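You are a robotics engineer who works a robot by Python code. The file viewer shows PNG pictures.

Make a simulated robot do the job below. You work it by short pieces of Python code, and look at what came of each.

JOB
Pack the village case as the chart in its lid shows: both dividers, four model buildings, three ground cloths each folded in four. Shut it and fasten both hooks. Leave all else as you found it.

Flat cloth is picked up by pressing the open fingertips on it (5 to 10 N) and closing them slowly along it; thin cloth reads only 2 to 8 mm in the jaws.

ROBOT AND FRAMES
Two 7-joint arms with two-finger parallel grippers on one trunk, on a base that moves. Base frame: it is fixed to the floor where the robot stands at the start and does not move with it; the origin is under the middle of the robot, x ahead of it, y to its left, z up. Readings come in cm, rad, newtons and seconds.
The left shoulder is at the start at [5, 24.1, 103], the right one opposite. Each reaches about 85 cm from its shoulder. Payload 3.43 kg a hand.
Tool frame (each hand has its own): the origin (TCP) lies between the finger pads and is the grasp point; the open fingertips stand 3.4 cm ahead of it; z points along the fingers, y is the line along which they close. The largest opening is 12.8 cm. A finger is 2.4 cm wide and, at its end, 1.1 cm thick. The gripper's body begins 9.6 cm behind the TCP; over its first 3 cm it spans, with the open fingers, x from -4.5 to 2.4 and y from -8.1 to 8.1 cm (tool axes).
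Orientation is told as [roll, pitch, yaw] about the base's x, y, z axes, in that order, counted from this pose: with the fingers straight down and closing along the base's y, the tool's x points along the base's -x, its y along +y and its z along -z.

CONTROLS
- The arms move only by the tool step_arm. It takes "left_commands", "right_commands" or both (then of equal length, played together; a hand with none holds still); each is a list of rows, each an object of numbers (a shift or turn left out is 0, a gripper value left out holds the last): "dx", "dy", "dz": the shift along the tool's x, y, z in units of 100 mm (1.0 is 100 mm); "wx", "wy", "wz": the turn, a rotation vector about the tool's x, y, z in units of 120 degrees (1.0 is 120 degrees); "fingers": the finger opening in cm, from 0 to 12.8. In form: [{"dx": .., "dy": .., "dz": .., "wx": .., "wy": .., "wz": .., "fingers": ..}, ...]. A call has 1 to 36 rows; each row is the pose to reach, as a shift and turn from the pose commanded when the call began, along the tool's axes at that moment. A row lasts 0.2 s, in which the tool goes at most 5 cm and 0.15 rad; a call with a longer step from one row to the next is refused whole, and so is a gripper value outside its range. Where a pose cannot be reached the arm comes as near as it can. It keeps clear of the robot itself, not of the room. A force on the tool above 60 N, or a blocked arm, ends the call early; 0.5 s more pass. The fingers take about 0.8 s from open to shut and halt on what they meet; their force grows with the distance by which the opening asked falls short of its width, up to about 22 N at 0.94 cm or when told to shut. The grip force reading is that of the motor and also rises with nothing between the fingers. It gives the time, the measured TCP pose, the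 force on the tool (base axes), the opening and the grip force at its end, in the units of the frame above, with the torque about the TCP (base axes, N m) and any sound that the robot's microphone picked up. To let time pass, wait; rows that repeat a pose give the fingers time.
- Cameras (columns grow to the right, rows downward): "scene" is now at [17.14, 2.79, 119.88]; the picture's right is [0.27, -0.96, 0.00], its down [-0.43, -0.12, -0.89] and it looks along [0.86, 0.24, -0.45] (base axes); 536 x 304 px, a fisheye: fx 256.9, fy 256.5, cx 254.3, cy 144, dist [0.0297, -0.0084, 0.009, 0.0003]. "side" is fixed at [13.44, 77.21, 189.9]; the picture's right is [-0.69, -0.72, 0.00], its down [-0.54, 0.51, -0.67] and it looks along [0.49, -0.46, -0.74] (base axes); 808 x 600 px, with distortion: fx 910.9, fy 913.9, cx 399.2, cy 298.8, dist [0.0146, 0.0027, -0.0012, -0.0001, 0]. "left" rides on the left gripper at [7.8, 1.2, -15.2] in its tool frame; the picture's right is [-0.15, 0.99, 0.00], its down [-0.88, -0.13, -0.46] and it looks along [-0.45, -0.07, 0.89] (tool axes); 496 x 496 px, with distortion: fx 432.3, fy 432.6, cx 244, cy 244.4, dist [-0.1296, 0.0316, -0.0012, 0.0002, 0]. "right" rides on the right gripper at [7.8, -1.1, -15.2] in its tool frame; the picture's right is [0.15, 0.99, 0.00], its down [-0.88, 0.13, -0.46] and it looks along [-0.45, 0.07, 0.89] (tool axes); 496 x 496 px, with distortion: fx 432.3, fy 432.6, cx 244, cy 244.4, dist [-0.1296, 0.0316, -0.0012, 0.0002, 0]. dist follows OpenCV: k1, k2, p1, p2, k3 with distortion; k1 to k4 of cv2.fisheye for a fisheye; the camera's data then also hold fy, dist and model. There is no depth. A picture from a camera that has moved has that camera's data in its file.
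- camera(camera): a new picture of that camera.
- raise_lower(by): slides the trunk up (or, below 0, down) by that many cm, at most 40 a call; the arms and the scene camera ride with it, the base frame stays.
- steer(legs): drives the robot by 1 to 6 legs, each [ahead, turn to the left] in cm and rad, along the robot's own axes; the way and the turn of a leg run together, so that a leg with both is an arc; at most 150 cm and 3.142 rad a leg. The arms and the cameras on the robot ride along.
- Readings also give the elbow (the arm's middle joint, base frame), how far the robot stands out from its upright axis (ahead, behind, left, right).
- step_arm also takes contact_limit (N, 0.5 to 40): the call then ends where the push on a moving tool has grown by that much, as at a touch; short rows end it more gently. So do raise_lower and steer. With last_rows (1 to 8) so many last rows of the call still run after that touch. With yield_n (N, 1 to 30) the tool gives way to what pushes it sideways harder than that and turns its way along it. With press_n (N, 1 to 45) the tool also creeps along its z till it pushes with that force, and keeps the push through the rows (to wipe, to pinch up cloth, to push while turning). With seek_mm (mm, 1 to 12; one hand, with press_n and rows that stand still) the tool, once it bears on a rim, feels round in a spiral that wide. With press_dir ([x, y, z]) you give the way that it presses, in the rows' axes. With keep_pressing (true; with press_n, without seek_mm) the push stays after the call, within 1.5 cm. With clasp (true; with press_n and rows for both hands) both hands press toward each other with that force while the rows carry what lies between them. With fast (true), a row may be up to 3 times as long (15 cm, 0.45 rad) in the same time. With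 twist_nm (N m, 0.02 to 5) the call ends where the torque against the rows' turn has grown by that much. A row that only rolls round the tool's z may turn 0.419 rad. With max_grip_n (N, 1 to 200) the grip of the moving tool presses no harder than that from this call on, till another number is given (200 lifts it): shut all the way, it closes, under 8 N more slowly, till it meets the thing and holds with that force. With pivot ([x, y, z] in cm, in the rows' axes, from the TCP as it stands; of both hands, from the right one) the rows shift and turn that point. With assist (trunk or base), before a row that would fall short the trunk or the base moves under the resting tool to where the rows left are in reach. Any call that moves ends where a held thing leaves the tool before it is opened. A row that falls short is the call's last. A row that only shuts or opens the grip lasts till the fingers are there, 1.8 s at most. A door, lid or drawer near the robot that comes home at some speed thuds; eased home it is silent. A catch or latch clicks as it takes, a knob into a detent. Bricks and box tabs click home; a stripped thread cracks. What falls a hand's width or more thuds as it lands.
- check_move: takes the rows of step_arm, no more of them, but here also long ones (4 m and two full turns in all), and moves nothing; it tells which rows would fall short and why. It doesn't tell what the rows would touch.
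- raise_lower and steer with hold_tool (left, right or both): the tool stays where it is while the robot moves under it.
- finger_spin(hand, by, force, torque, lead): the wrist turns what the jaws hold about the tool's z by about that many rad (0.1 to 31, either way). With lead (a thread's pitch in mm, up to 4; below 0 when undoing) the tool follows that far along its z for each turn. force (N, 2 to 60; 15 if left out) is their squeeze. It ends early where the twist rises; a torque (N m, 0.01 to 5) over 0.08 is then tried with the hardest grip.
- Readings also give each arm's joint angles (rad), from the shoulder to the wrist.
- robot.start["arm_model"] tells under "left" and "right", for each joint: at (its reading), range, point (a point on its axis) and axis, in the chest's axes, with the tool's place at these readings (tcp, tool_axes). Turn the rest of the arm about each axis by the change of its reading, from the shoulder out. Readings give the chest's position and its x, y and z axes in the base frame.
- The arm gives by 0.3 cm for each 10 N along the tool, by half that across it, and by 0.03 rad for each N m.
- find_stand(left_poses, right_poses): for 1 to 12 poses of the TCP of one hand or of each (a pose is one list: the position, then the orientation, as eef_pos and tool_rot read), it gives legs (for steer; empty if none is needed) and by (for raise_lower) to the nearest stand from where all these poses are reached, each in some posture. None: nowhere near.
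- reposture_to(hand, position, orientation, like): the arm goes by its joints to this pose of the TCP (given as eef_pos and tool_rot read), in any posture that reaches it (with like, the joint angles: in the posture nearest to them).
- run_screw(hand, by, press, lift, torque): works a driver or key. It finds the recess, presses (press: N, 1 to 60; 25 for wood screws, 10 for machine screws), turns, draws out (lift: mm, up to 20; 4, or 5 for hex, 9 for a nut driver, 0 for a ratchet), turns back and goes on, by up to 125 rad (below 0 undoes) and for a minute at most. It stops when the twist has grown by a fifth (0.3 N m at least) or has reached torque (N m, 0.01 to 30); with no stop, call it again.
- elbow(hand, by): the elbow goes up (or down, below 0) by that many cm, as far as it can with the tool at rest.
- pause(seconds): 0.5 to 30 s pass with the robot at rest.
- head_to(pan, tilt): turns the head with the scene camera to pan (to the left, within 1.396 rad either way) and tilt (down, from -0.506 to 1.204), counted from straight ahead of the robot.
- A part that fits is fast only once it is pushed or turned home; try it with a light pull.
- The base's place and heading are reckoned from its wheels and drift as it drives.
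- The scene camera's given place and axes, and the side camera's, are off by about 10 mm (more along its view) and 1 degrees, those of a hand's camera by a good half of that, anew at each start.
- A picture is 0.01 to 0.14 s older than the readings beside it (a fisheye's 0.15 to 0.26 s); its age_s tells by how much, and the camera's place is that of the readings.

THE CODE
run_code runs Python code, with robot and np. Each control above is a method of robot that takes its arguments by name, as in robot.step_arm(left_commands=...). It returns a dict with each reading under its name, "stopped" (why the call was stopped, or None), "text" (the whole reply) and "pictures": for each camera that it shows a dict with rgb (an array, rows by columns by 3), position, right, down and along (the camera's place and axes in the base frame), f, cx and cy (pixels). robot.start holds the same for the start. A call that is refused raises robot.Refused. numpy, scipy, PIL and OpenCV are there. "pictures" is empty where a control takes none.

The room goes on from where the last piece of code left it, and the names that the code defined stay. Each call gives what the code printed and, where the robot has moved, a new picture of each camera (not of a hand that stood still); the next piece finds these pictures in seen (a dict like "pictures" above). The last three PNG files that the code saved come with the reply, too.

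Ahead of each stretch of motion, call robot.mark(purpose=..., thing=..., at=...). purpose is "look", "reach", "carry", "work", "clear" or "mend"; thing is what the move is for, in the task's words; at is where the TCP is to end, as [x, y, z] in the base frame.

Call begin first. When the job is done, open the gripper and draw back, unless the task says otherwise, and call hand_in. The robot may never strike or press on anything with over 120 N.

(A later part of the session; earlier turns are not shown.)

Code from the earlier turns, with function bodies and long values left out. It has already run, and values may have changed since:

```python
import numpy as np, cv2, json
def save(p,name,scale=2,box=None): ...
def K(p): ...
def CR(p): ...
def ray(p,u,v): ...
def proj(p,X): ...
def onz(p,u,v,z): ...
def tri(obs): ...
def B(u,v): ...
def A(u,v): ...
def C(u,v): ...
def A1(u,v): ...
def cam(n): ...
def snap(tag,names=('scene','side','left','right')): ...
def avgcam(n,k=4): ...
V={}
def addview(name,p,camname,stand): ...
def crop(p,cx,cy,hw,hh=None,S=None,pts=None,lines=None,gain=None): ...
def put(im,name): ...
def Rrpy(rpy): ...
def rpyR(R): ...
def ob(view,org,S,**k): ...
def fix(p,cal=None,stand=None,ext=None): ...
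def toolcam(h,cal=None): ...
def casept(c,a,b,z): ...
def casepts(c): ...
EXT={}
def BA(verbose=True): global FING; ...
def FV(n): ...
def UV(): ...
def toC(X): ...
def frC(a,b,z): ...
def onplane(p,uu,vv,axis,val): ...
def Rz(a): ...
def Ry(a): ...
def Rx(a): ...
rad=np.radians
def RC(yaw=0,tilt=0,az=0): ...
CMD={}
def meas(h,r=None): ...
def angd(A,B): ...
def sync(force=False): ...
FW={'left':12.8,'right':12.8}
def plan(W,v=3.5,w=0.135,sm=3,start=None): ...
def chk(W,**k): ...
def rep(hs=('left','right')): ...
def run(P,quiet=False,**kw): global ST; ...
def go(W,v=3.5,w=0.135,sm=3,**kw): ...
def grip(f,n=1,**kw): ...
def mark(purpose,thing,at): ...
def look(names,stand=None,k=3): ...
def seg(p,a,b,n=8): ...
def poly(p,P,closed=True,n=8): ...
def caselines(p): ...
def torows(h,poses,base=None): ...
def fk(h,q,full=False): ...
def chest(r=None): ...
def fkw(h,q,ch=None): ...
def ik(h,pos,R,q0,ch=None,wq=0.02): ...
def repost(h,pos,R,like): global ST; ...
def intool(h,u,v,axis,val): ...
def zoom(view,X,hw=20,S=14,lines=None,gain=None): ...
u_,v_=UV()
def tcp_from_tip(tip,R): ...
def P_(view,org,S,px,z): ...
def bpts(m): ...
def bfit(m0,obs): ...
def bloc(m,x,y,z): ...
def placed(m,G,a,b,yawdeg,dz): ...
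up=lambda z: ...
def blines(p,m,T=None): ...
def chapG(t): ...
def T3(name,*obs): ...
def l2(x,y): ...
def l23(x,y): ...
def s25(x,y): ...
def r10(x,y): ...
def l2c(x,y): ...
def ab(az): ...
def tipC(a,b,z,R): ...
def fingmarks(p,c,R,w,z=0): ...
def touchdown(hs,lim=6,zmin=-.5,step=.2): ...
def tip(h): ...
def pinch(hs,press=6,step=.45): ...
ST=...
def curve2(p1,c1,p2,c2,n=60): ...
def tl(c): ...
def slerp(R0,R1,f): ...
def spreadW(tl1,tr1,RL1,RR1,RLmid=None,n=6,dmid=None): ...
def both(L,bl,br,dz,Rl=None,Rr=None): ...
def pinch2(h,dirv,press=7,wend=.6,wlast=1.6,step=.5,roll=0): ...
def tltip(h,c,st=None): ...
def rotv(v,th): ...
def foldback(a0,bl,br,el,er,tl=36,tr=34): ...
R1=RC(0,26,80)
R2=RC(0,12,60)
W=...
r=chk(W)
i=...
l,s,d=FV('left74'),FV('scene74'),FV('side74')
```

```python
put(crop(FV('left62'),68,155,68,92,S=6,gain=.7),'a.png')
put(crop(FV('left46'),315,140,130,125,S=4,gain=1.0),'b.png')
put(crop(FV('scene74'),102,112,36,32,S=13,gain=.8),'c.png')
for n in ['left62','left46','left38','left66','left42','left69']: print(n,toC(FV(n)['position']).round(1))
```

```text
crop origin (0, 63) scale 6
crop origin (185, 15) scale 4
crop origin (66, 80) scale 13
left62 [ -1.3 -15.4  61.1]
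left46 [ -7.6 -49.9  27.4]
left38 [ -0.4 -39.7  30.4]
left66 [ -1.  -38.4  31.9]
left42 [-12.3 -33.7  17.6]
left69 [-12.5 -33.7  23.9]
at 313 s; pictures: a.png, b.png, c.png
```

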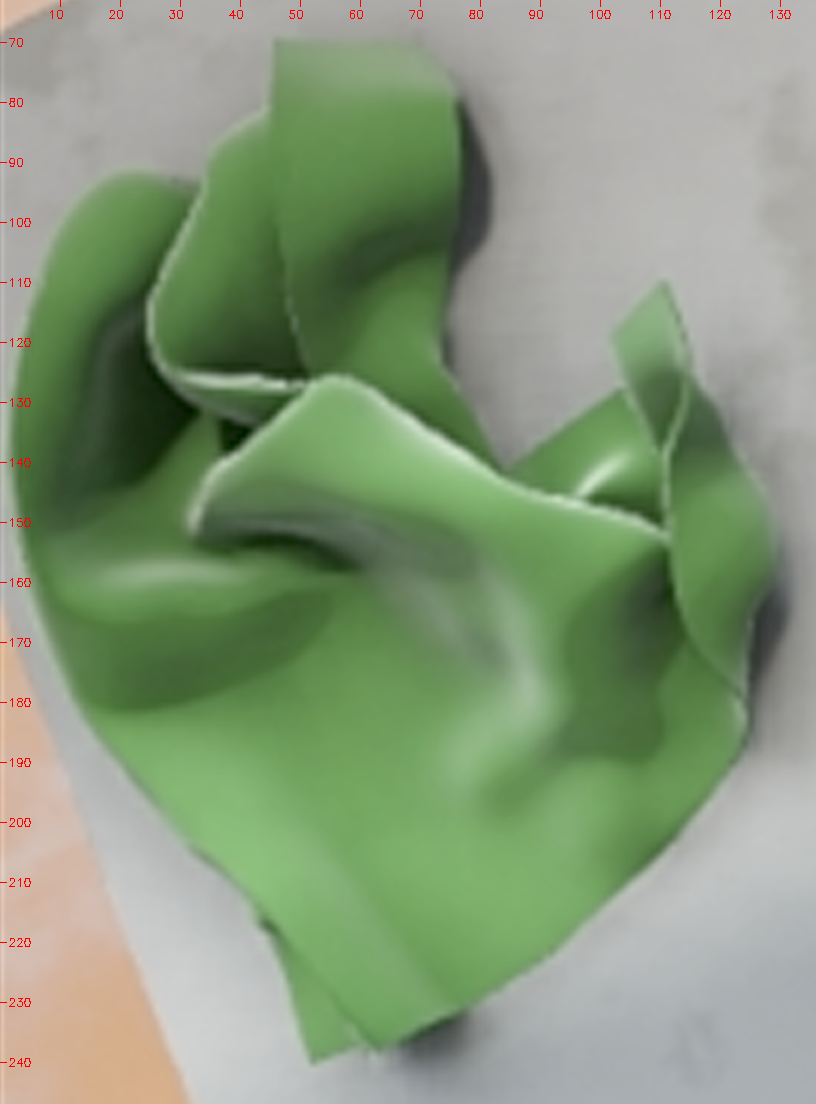

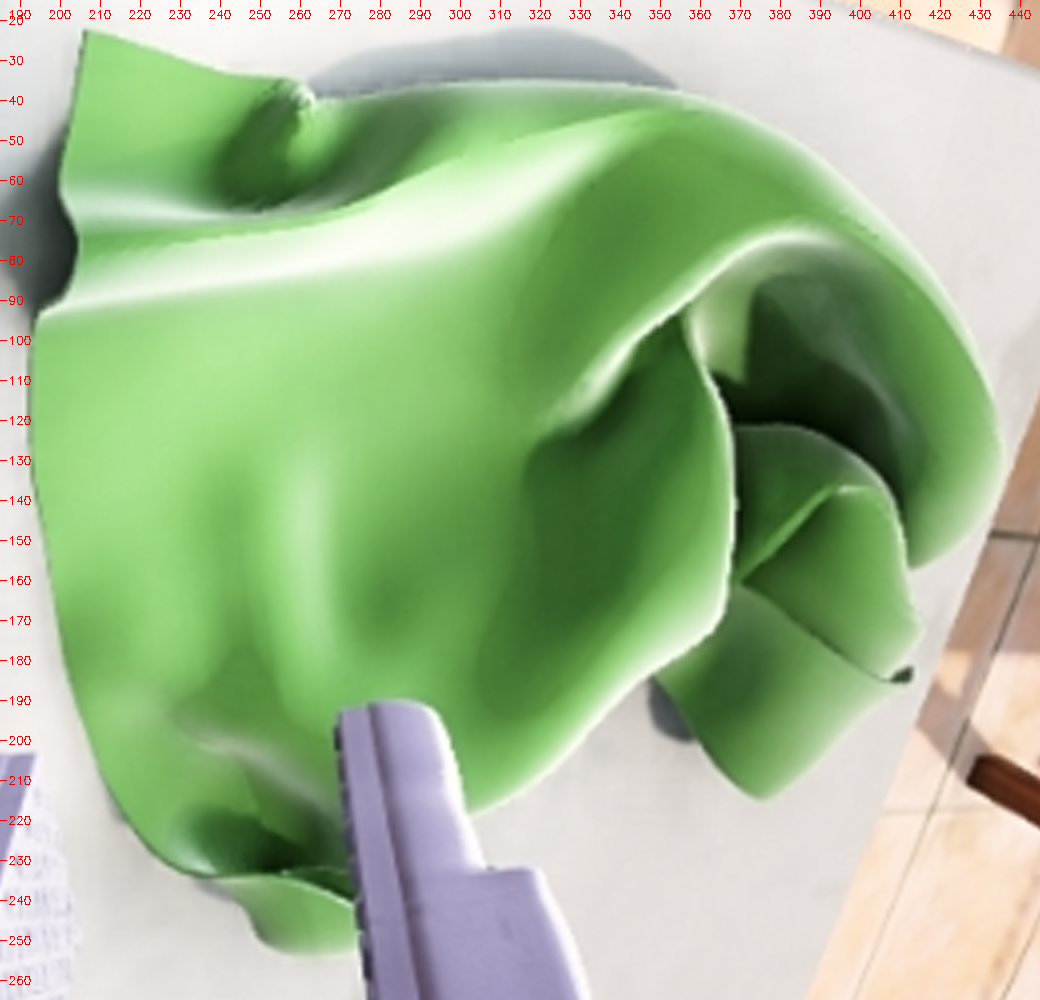

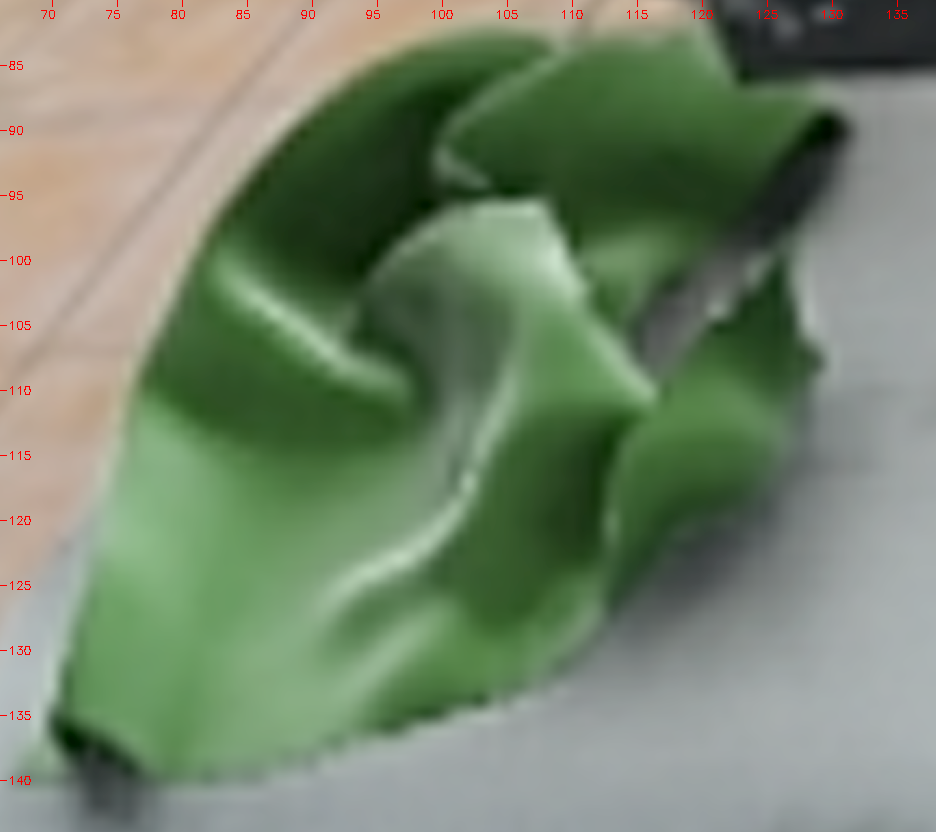

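```python
put(crop(FV('left38'),315,85,75,50,S=7,gain=.9),'a.png')
put(crop(FV('left62'),108,145,30,45,S=11,gain=.7),'b.png')
put(crop(FV('right47'),450,345,46,45,S=10,gain=.7),'c.png')
```

```text
crop origin (240, 35) scale 7
crop origin (78, 100) scale 11
crop origin (404, 300) scale 10
at 313 s; pictures: a.png, b.png, c.png
```

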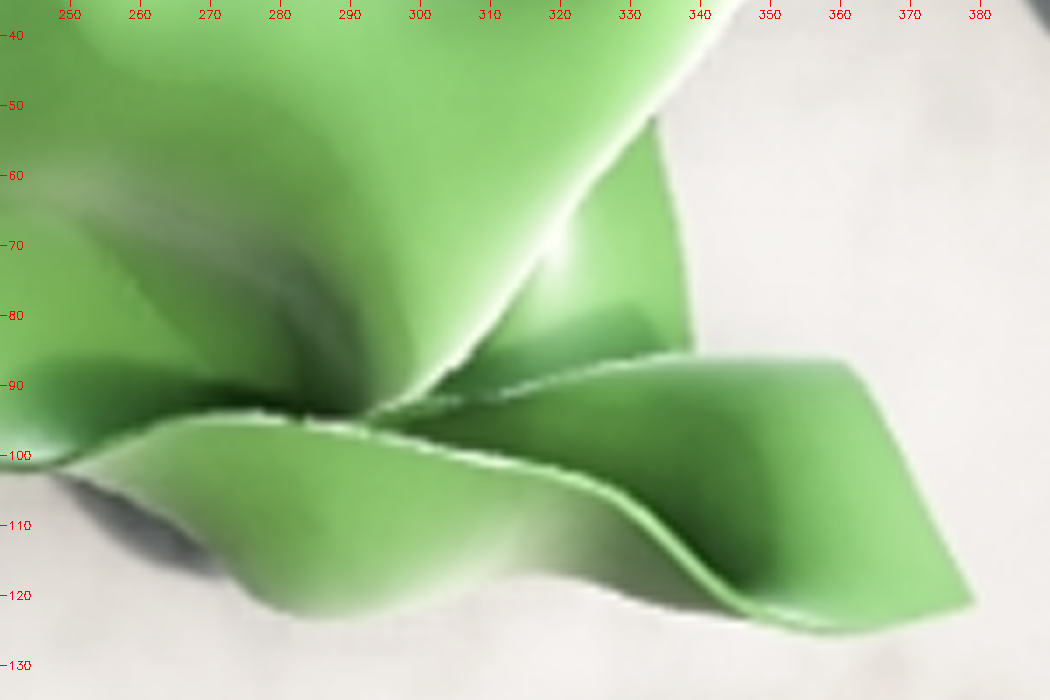

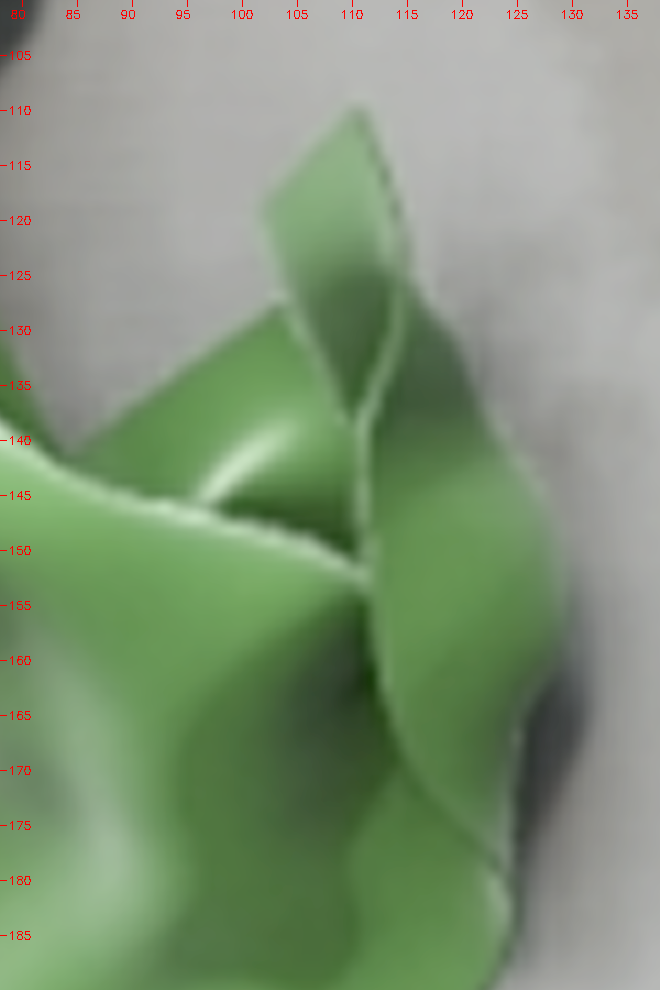

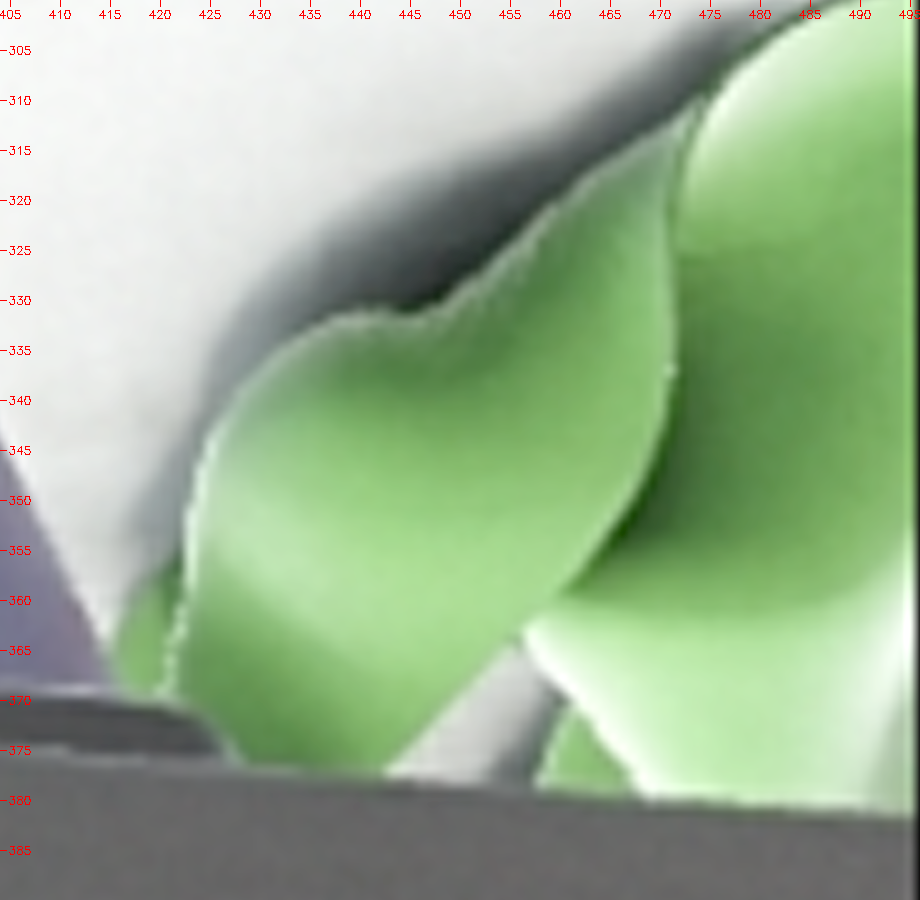

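```python
l38,l62,s=FV('left38'),FV('left62'),FV('scene74')
T3('G2',('left38',379,121),('left62',110.6,109.5),('scene74',126.5,99))
T3('G2low',('left38',361,87),('left62',102,119))
top62=[(110.6,109.5),(113,116),(114.7,123),(114,129),(111,138),(110.7,147),(111.5,157),(114,168),(119,175),(124,180)]
print(curve2(l38,[(370,123.5),(360,125),(348,122.5),(338,115),(328,105.5),(312,101),(292,96),(275,94.5),(262,96.5),(250,101)],l62,top62,300))
print(curve2(l38,[(350,86.5),(338,85.5),(322,89),(305,92.5)],l62,[(102,119),(104,126),(107,132),(110,138),(112,143)],300))
print(curve2(l38,[(339,84),(337,68),(333,52)],l62,[(104,127),(94,134),(84,141)],300))
print('G1',T3('G1',('left46',206,22.5),('left62',52,240)))
q=np.array(ST['left_joint angles'])
for yaw in (0,-180):
  for t in (10,20,30):
    R=RC(yaw,t,0); qq,e=ik('left',tipC(16.5,-34.5,1.8,R),R,q); print(yaw,t,qq.round(2),round(e,2))
```

```text
G2 [ 17.4 -32.8   4.2] [0.63 0.56 1.14]
G2low [ 17.7 -34.6   2.5] [0.05 0.05]
[[ 17.12 -32.35   4.42   0.  ]
 [ 16.28 -32.41   4.44   0.  ]
 [ 15.4  -32.74   4.33   0.  ]
 [ 14.83 -33.33   4.04   0.  ]
 [ 14.42 -33.99   3.47   0.  ]
 [ 13.24 -34.51   3.46   0.  ]
 [ 12.02 -35.03   3.03   0.02]
 [ 10.93 -35.3    2.74   0.02]
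 [ 10.11 -35.3    2.43   0.  ]
 [  9.32 -35.12   2.13   0.  ]]
[[ 17.06 -34.73   2.16   0.  ]
 [ 16.39 -34.87   1.62   0.  ]
 [ 15.18 -34.81   1.39   0.  ]
 [ 14.21 -34.8    0.99   0.42]]
[[ 16.73 -34.98   1.42   0.24]
 [ 16.9  -36.     0.77   0.  ]
 [ 16.68 -37.17   0.73   0.  ]]
G1 [  4.9 -49.7  -0. ] [0.05 0.05]
G1 [  4.93474391 -49.66981992  -0.02748479]
0 10 [ 1.67  0.53 -1.82  0.62  1.77 -1.35  0.08] 0.0
0 20 [ 1.72  0.75 -1.87  1.04  1.66 -1.12  0.3 ] 0.0
0 30 [ 1.75  0.9  -1.93  1.31  1.49 -0.92  0.49] 0.0
-180 10 [ 1.61  0.58 -1.62  0.72  1.57 -1.39 -2.98] 0.6
-180 20 [ 1.7   0.76 -1.83  1.04  1.63 -1.14 -2.84] 0.0
-180 30 [ 1.78  0.89 -1.97  1.31  1.52 -0.9  -2.65] 0.0
at 313 s; pictures: none, as the robot has not moved
```

```python
l,s=FV('left74'),FV('scene74')
for uv in [(200,17),(230,12),(260,7)]: print(onplane(l,*uv,2,.1).round(2))
for uv in [(180,205),(195,206)]: print(onplane(s,*uv,2,.1).round(2))
T3('G2',('left38',379,121),('left62',110.6,109.5))
RG=RC(-180,27,68); RP=RC(-90,7.5,0); Rm=RC(-90,18,40)
gp=np.array([16.2,-33.4,2.8]); dG=toC(frC(0,0,0)+RG[:,2]); pre=gp-5.5*dG+[0,0,.4]; print(pre)
W={'left':[(tipC(6,-24,13,Rm),Rm,3.2),(tipC(*pre,RG),RG,3.0)],'right':[(tipC(-9,3,11,RC(-80,11,10)),RC(-80,11,10),4.8),(tipC(-9.95,-11.3,3.0,RP),RP,4.8)]}
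r=chk(W,w=.15)
if 'short' not in r['text']:
    mark('reach','green ground cloth, corner; blue ground cloth, folded',W['right'][-1][0])
    go(W,w=.15)
    i=look(['scene','left','right'],k=2); print(tip('left'),tip('right'))
    p=FV('right%d'%i); put(crop(p,260,170,170,170,S=3,lines=fingmarks(p,(-9.95,-11.3),RC(-90,0,0),4.8,0)),'a.png'); save(V['left%d'%i],'b.png',2)
```

```text
[-11.94  -9.17   0.1 ]
[-11.93 -10.92   0.1 ]
[-11.93 -12.65   0.1 ]
[-12.  -12.3   0.1]
[-12.05  -9.39   0.1 ]
G2 [ 17.8 -32.4   4.5] [0.06 0.06]
[ 15.26462691 -31.08487036   8.10053588]
24 rows: every row is in reach
  off left 0.44 0.01
t 318.8 stopped: None []
left C [ 14.67 -29.59  10.48] rpy [-25.5   9.3 177.7] F [-0.3, -0.2, -1.2] w 3.13 g 0.0 q [1.799, 0.384, -1.939, 0.873, 1.443, -1.541, -2.676] elb [-17. -31.  33.]
right C [-10.28 -11.32   6.19] rpy [  7.7   0.4 -90.4] F [0.5, -1.6, 1.5] w 4.79 g 0.1 q [1.874, -0.244, -1.812, 1.326, -1.337, 1.333, -0.051] elb [-18.  18.  35.]
views 75
[ 15.22 -31.04   7.67] [ -9.82 -11.34   3.04]
crop origin (90, 0) scale 3
at 319 s; pictures: scene, right, left, side, a.png, b.png
```

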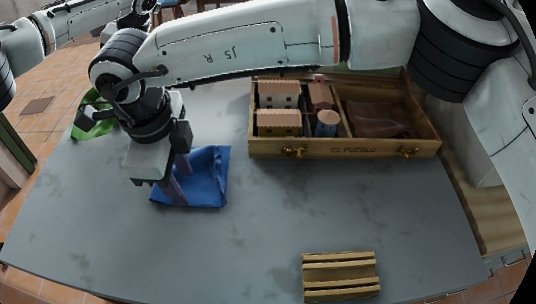

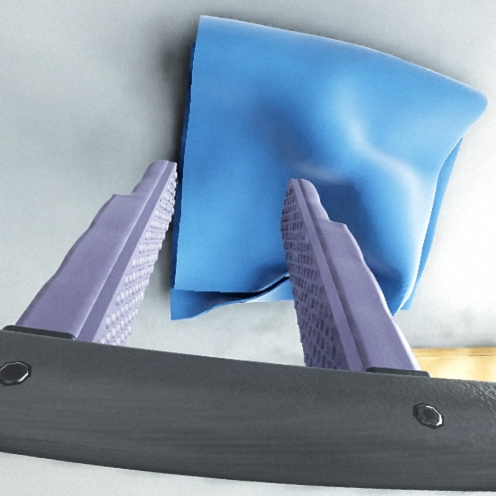

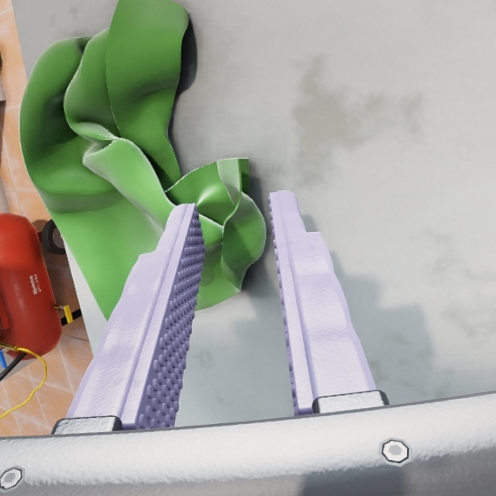

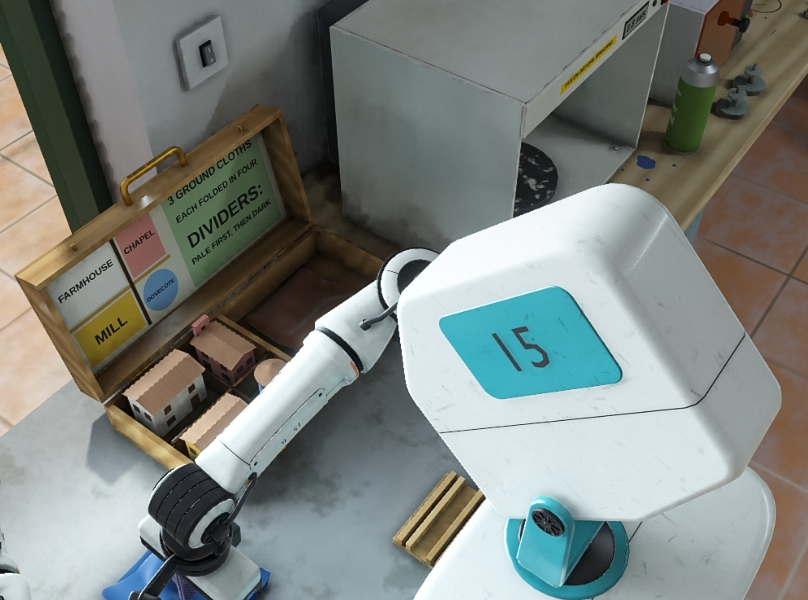

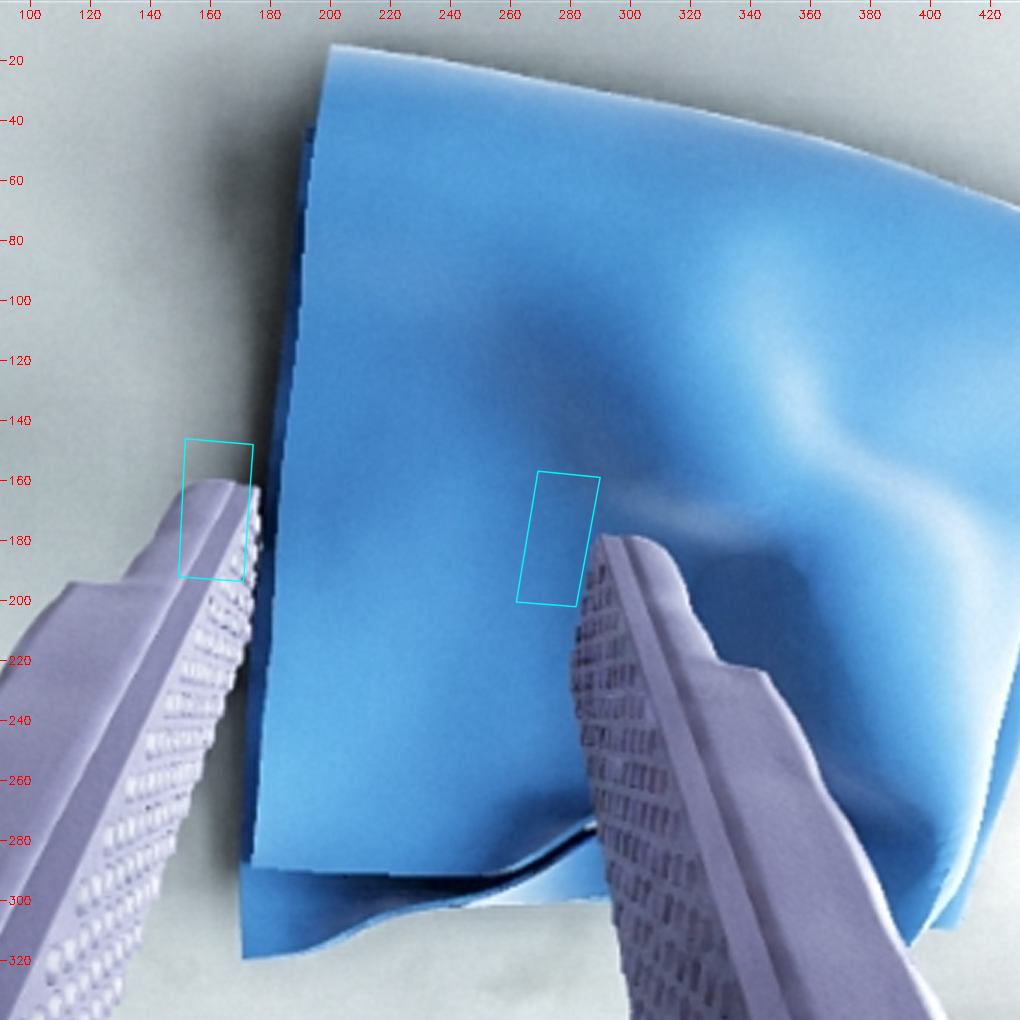

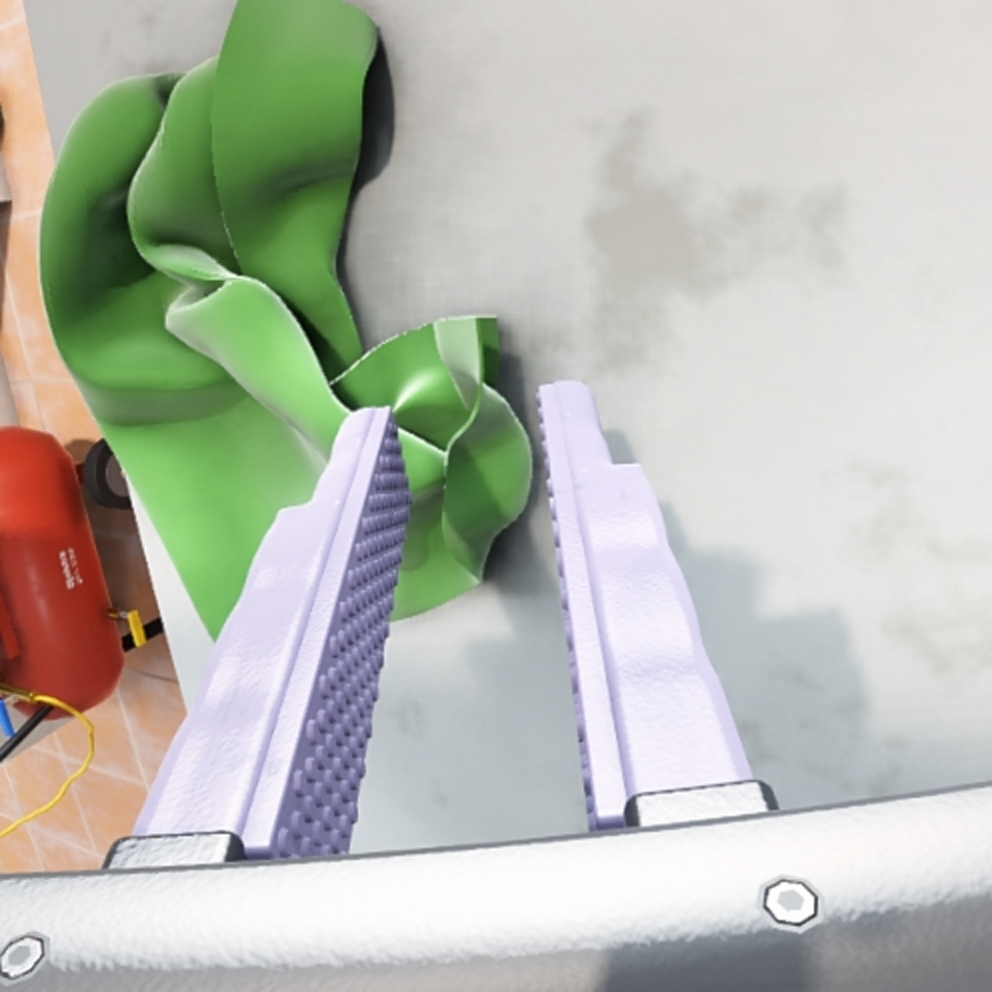

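```python
mark('work','blue ground cloth, pinch the packet',tipC(-8,-11.3,.3,RP))
go({'right':[(tipC(-10.05,-11.3,1.4,RP),RP,None)]},v=1.5,sm=2)
touchdown(['right'],lim=6,zmin=-.2,step=.3)
pinch2('right',u_,press=7,wend=1.2,wlast=2.3)
i=look(['right','scene'],k=1); put(crop(FV('right%d'%i),260,190,180,180,S=3,gain=.9),'a.png')
put(crop(FV('scene%d'%i),190,175,60,45,S=8,gain=.7),'b.png')
l=FV('left75'); put(crop(l,225,200,55,60,S=8),'c.png')
c=T3('G2',('left38',379,121),('left62',110.6,109.5),('left75',238,158.5)); print(tltip('left',c))
for e in curve2(l,[(239,175),(240,190),(236,207),(224,224),(222,250)],l38,[(379,121),(370,123.5),(360,125),(348,122.5),(338,115),(328,105.5),(312,101),(292,96),(275,94.5),(262,96.5),(250,101)],300): print(e,tltip('left',e))
c=T3('low',('left38',361,87),('left62',102,119),('left75',217,161)); print(tltip('left',c))
```

```text
t 319.7 stopped: None []
right C [-10.36 -11.35   4.58] rpy [  7.8   0.5 -90.4] F [0.3, 0.2, 1.7] w 4.79 g 0.0 q [1.85, -0.248, -1.836, 1.333, -1.358, 1.307, -0.037] elb [-18.  18.  35.]
t 321.5 stopped: stopped in row 6 (right hand): the force on the tool changed by as much as was asked; the commanded pose now lies on the row's line, as far along as the tool got []
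right C [-10.41 -11.45   3.67] rpy [  7.7   0.5 -90.3] F [1.6, -0.2, 1.5] w 4.79 g 0.1 q [1.833, -0.255, -1.848, 1.33, -1.37, 1.295, -0.033] elb [-18.  18.  34.]
right tip [ -9.95 -11.47   0.52]
t 324.3 stopped: None []
right C [ -8.56 -11.45   3.52] rpy [  7.8   0.3 -90.5] F [-1.5, -1.3, 7.2] w 0.79 g 21.4 q [1.812, -0.265, -1.855, 1.253, -1.37, 1.304, -0.094] elb [-18.  17.  34.]
right tip [ -8.09 -11.46   0.37]
views 76
crop origin (80, 10) scale 3
crop origin (130, 130) scale 8
crop origin (170, 140) scale 8
G2 [ 17.8 -32.3   4.3] [0.16 0.11 0.22]
[2.02 0.32 3.83]
[ 16.83 -32.26   4.     0.  ] [1.   0.42 3.91]
[ 15.96 -32.5    3.65   0.  ] [0.08 0.32 4.18]
[ 14.51 -33.99   1.65   0.  ] [-1.73 -0.23  6.36]
[ 13.76 -34.29   2.78   0.  ] [-2.3  -1.01  5.35]
[ 11.91 -35.01   2.25   0.  ] [-4.24 -1.5   5.83]
low [ 17.6 -34.5   2.6] [0.16 0.05 0.21]
[ 1.42 -0.99  6.24]
at 324 s; pictures: scene, right, side, a.png, b.png, c.png
```

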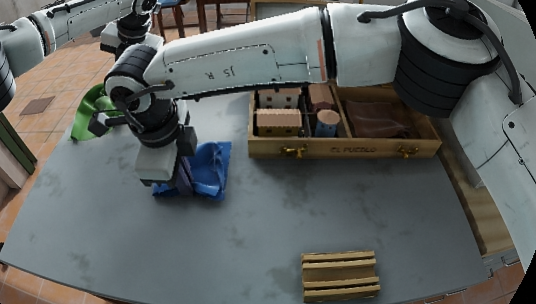

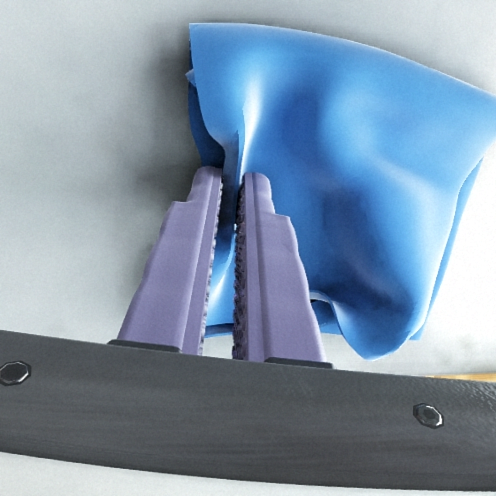

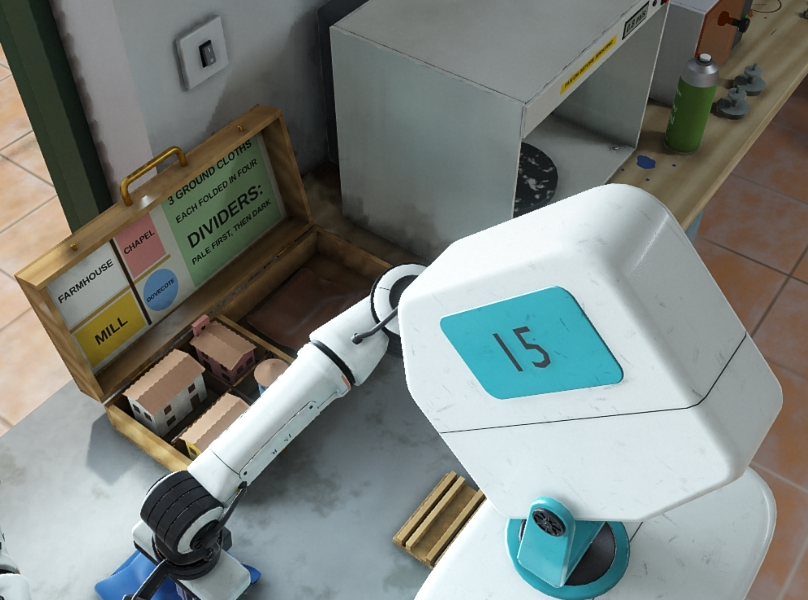

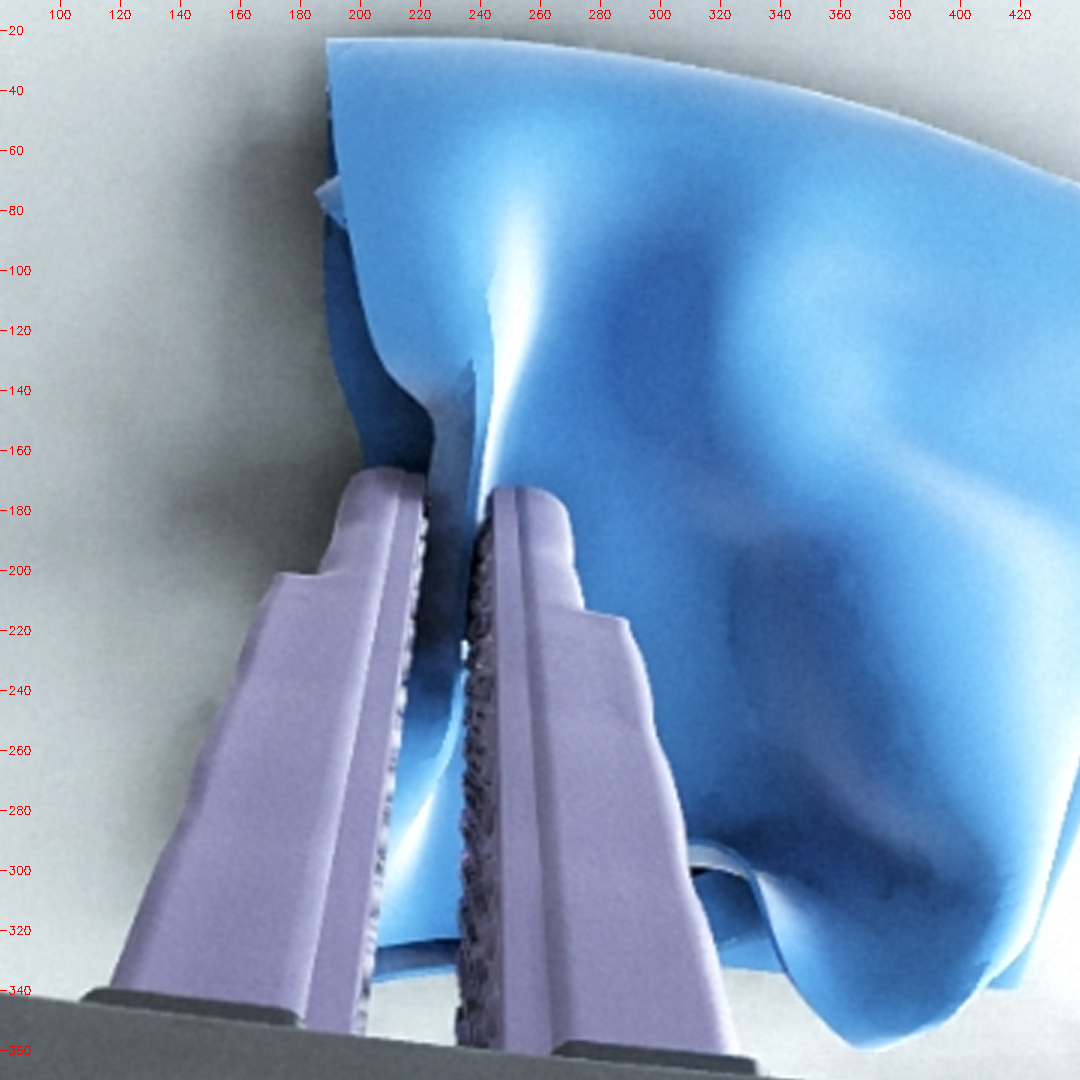

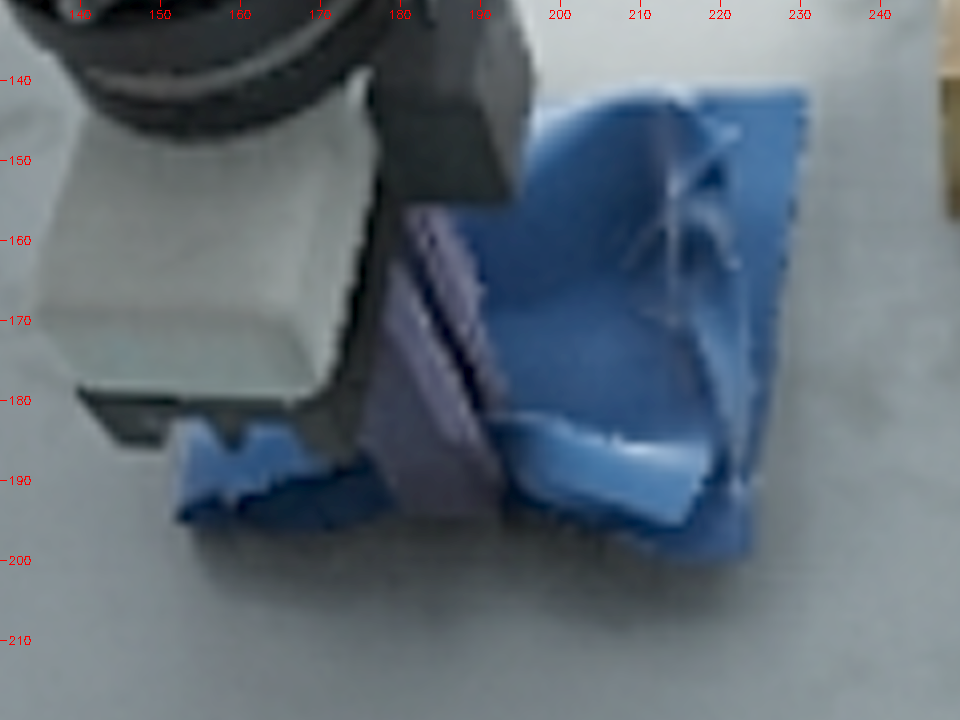

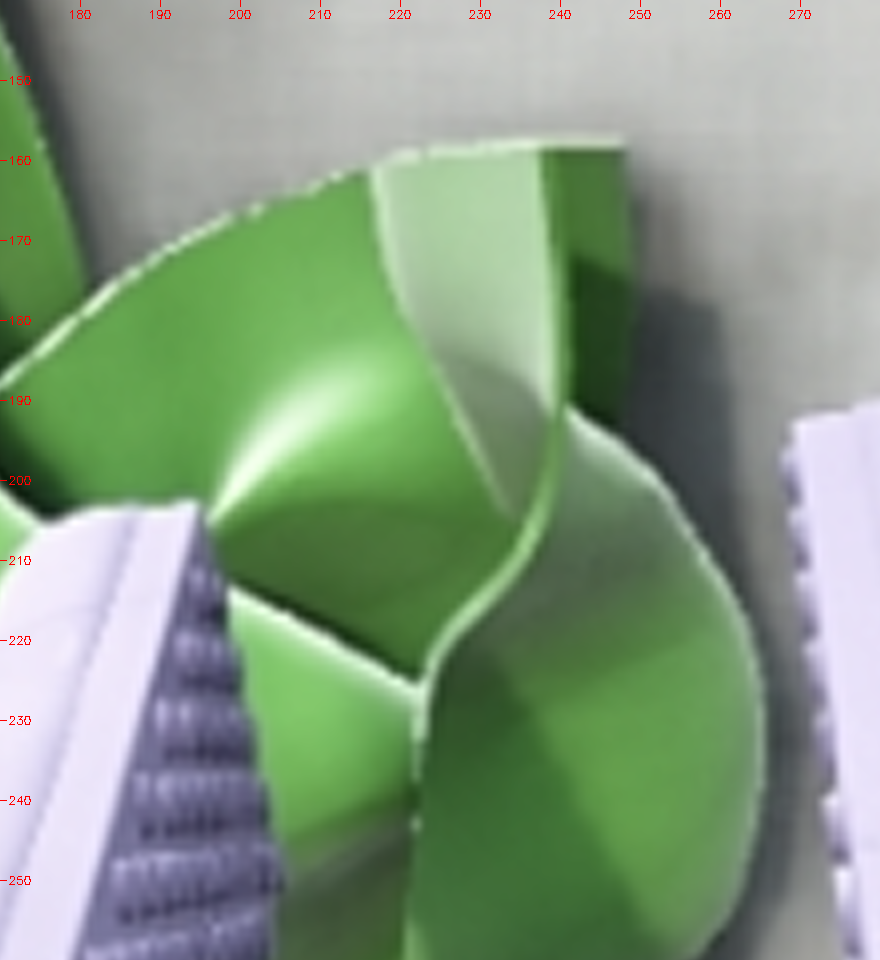

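```python
R=RC(-90,6.5,0)
mark('mend','blue ground cloth, pinch the packet',tipC(-10.2,-11.4,.6,R))
run({'right':[(tipC(-7.7-w/2,-11.4,.62,R),R,w) for w in (1.8,2.9,4.0,5.0,5.0)]})
i=look(['right'],k=1); p=FV('right%d'%i); put(crop(p,240,170,130,150,S=3,gain=.9),'a.png'); print(tip('right'))
```

```text
t 325.4 stopped: None []
right C [-10.42 -11.34   3.69] rpy [  6.3   0.1 -89.9] F [1.4, -0.5, 4.0] w 5.0 g 0.0 q [1.82, -0.255, -1.84, 1.306, -1.353, 1.314, -0.066] elb [-18.  18.  34.]
views 77
crop origin (110, 20) scale 3
[-10.04 -11.34   0.53]
at 325 s; pictures: scene, right, side, a.png
```

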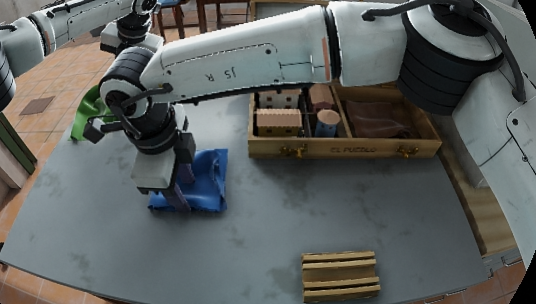

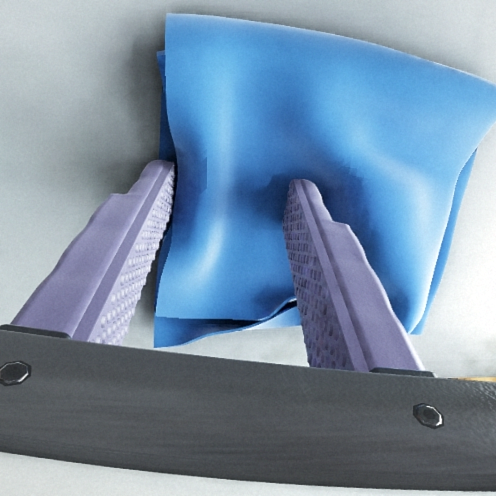

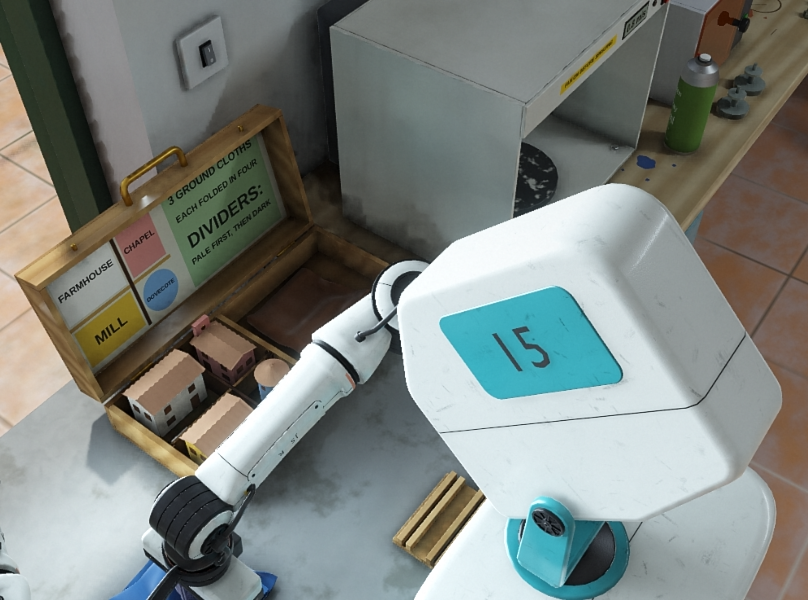

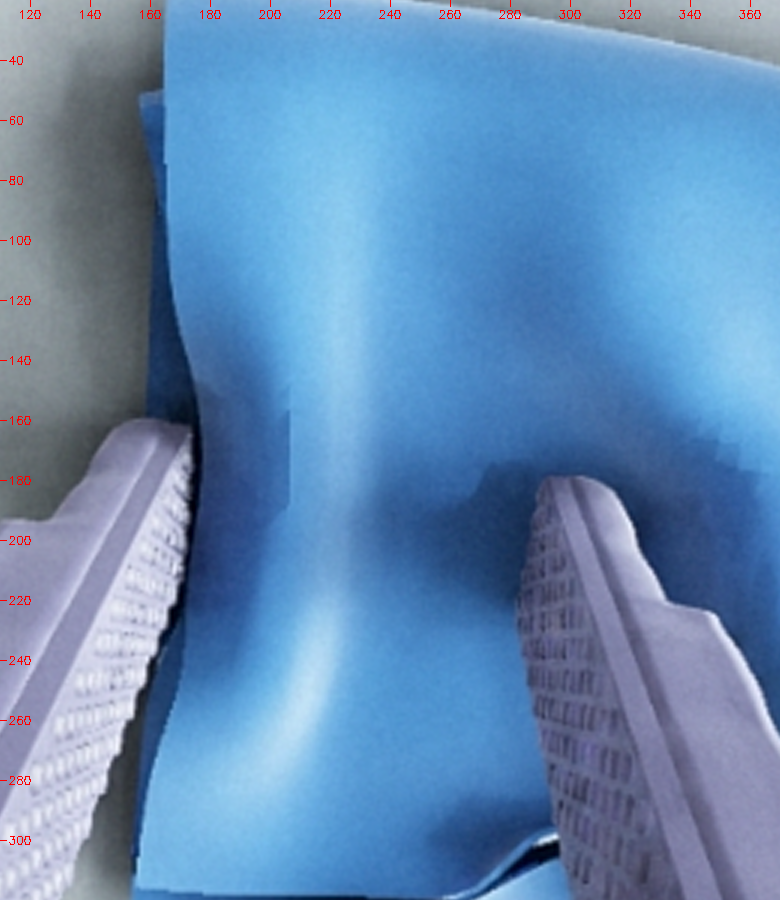

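```python
print([onplane(p,*uv,2,-.1).round(2) for uv in [(160,120),(159,155),(162,250)]])
def pinch3(h,Rf,dirv,press=7,h0=.5,wend=1.1,wlast=2.3,step=.55,phi0=6,phimax=17):
    """close toward the inner finger (on the side dirv), rolling so that the outer finger stays on the table"""
    P,R=CMD[h]; w0=FW[h]; T=P+3.4*R[:,2]; inner=T+(w0/2)*(dirv*np.cos(rad(phi0))+up(np.sin(rad(phi0))))
    def pose(w):
        ph=min(phimax,max(phi0,np.degrees(np.arcsin(h0/(w+.4))))); Rr=Rf(ph)
        return inner-(w/2)*(dirv*np.cos(rad(ph))+up(np.sin(rad(ph))))-3.4*Rr[:,2],Rr
    n=max(1,int(round((w0-wlast)/step))); rows=[(P,R,w0)]*3
    for k in range(1,n+1):
        w=w0+(wlast-w0)*k/n; rows.append((*pose(w),w))
    rows+=[(*pose(wend),0)]*5
    run({h:rows},press_n=press); print(h,'tip',tip(h))
R=RC(-90,6,0)
mark('mend','blue ground cloth, pinch the packet',tipC(-11.2,-11.4,.4,R))
go({'right':[(tipC(-10.2,-11.4,1.7,R),R,None),(tipC(-11.3,-11.4,1.7,R),R,None),(tipC(-11.3,-11.4,1.2,R),R,None)]},v=.8,sm=2)
touchdown(['right'],lim=6,zmin=-.2,step=.3)
i=look(['right'],k=1); p=FV('right%d'%i); put(crop(p,240,170,130,150,S=3,gain=.9),'a.png')
```

```text
[array([-13.34, -14.3 ,  -0.1 ]), array([-13.29, -12.79,  -0.1 ]), array([-12.87,  -8.13,  -0.1 ])]
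t 326.7 stopped: None []
right C [-11.6  -11.34   4.14] rpy [  6.2   0.  -89.9] F [1.0, -0.6, 2.1] w 5.04 g 0.1 q [1.838, -0.251, -1.829, 1.349, -1.349, 1.318, -0.028] elb [-18.  18.  34.]
t 328.0 stopped: stopped in row 4 (right hand): the force on the tool changed by as much as was asked; the commanded pose now lies on the row's line, as far along as the tool got []
right C [-11.61 -11.33   3.59] rpy [  6.2   0.  -89.9] F [0.8, -0.9, 2.6] w 5.04 g 0.0 q [1.827, -0.253, -1.836, 1.349, -1.356, 1.311, -0.026] elb [-18.  18.  34.]
right tip [-11.24 -11.33   0.42]
views 78
crop origin (110, 20) scale 3
at 328 s; pictures: scene, right, side, a.png
```

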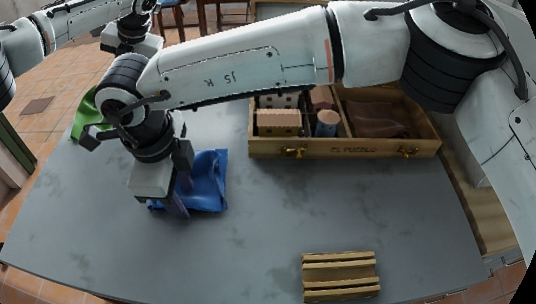

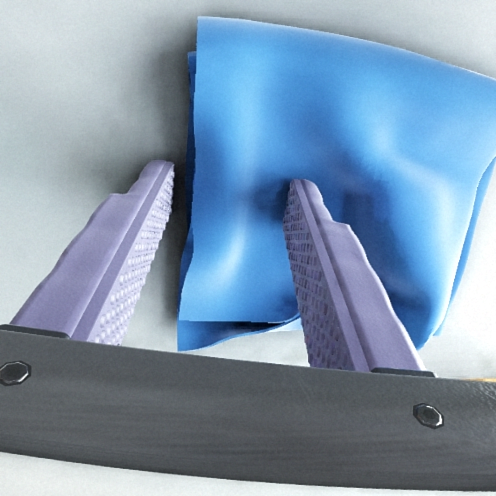

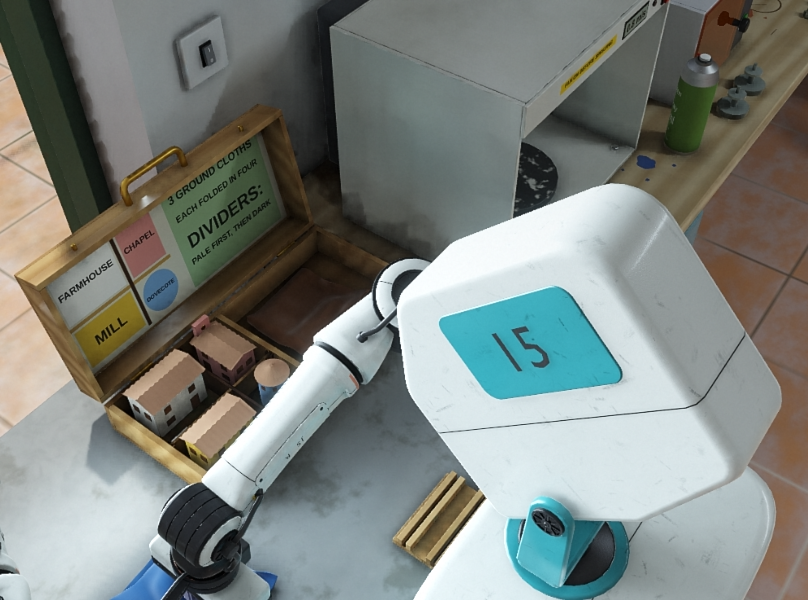

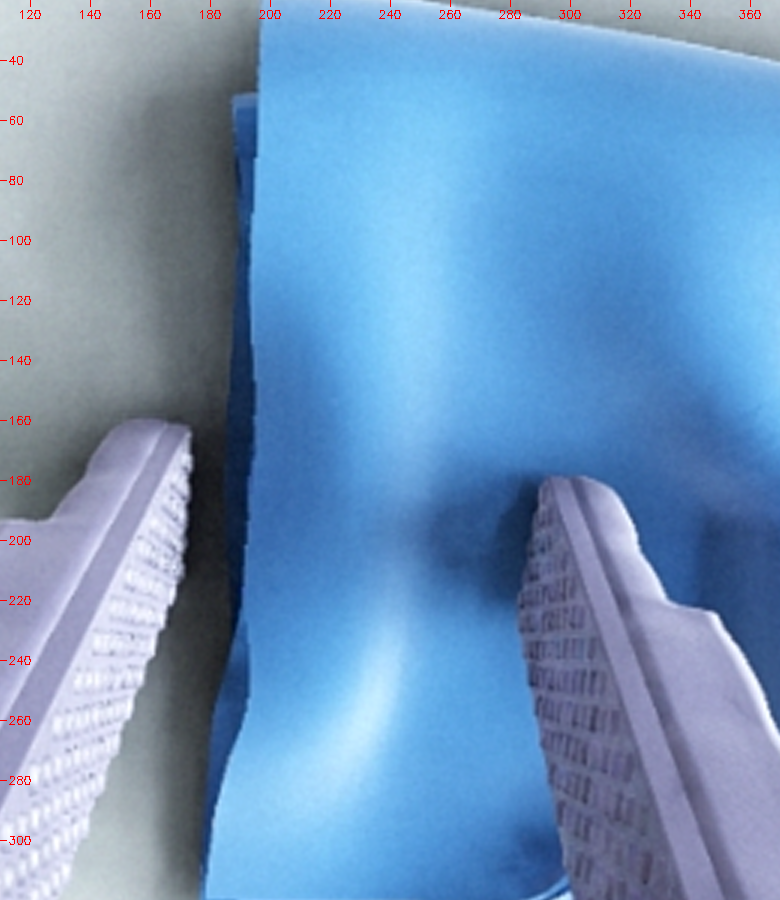

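```python
pinch3('right',lambda ph:RC(-90,ph,0),u_,press=7,h0=.55,phi0=6.2)
i=look(['right','scene'],k=1); put(crop(FV('right%d'%i),240,170,130,150,S=3,gain=.8),'a.png')
put(crop(FV('scene%d'%i),190,180,60,45,S=8,gain=.7),'b.png')
```

```text
t 331.6 stopped: None []
right C [-10.34 -11.33   3.55] rpy [ 16.7  -0.1 -89.9] F [-2.4, -2.0, 5.7] w 1.04 g 21.6 q [1.892, -0.274, -1.894, 1.447, -1.497, 1.244, 0.122] elb [-18.  17.  36.]
right tip [ -9.36 -11.33   0.51]
views 79
crop origin (110, 20) scale 3
crop origin (130, 135) scale 8
at 332 s; pictures: scene, right, side, a.png, b.png
```

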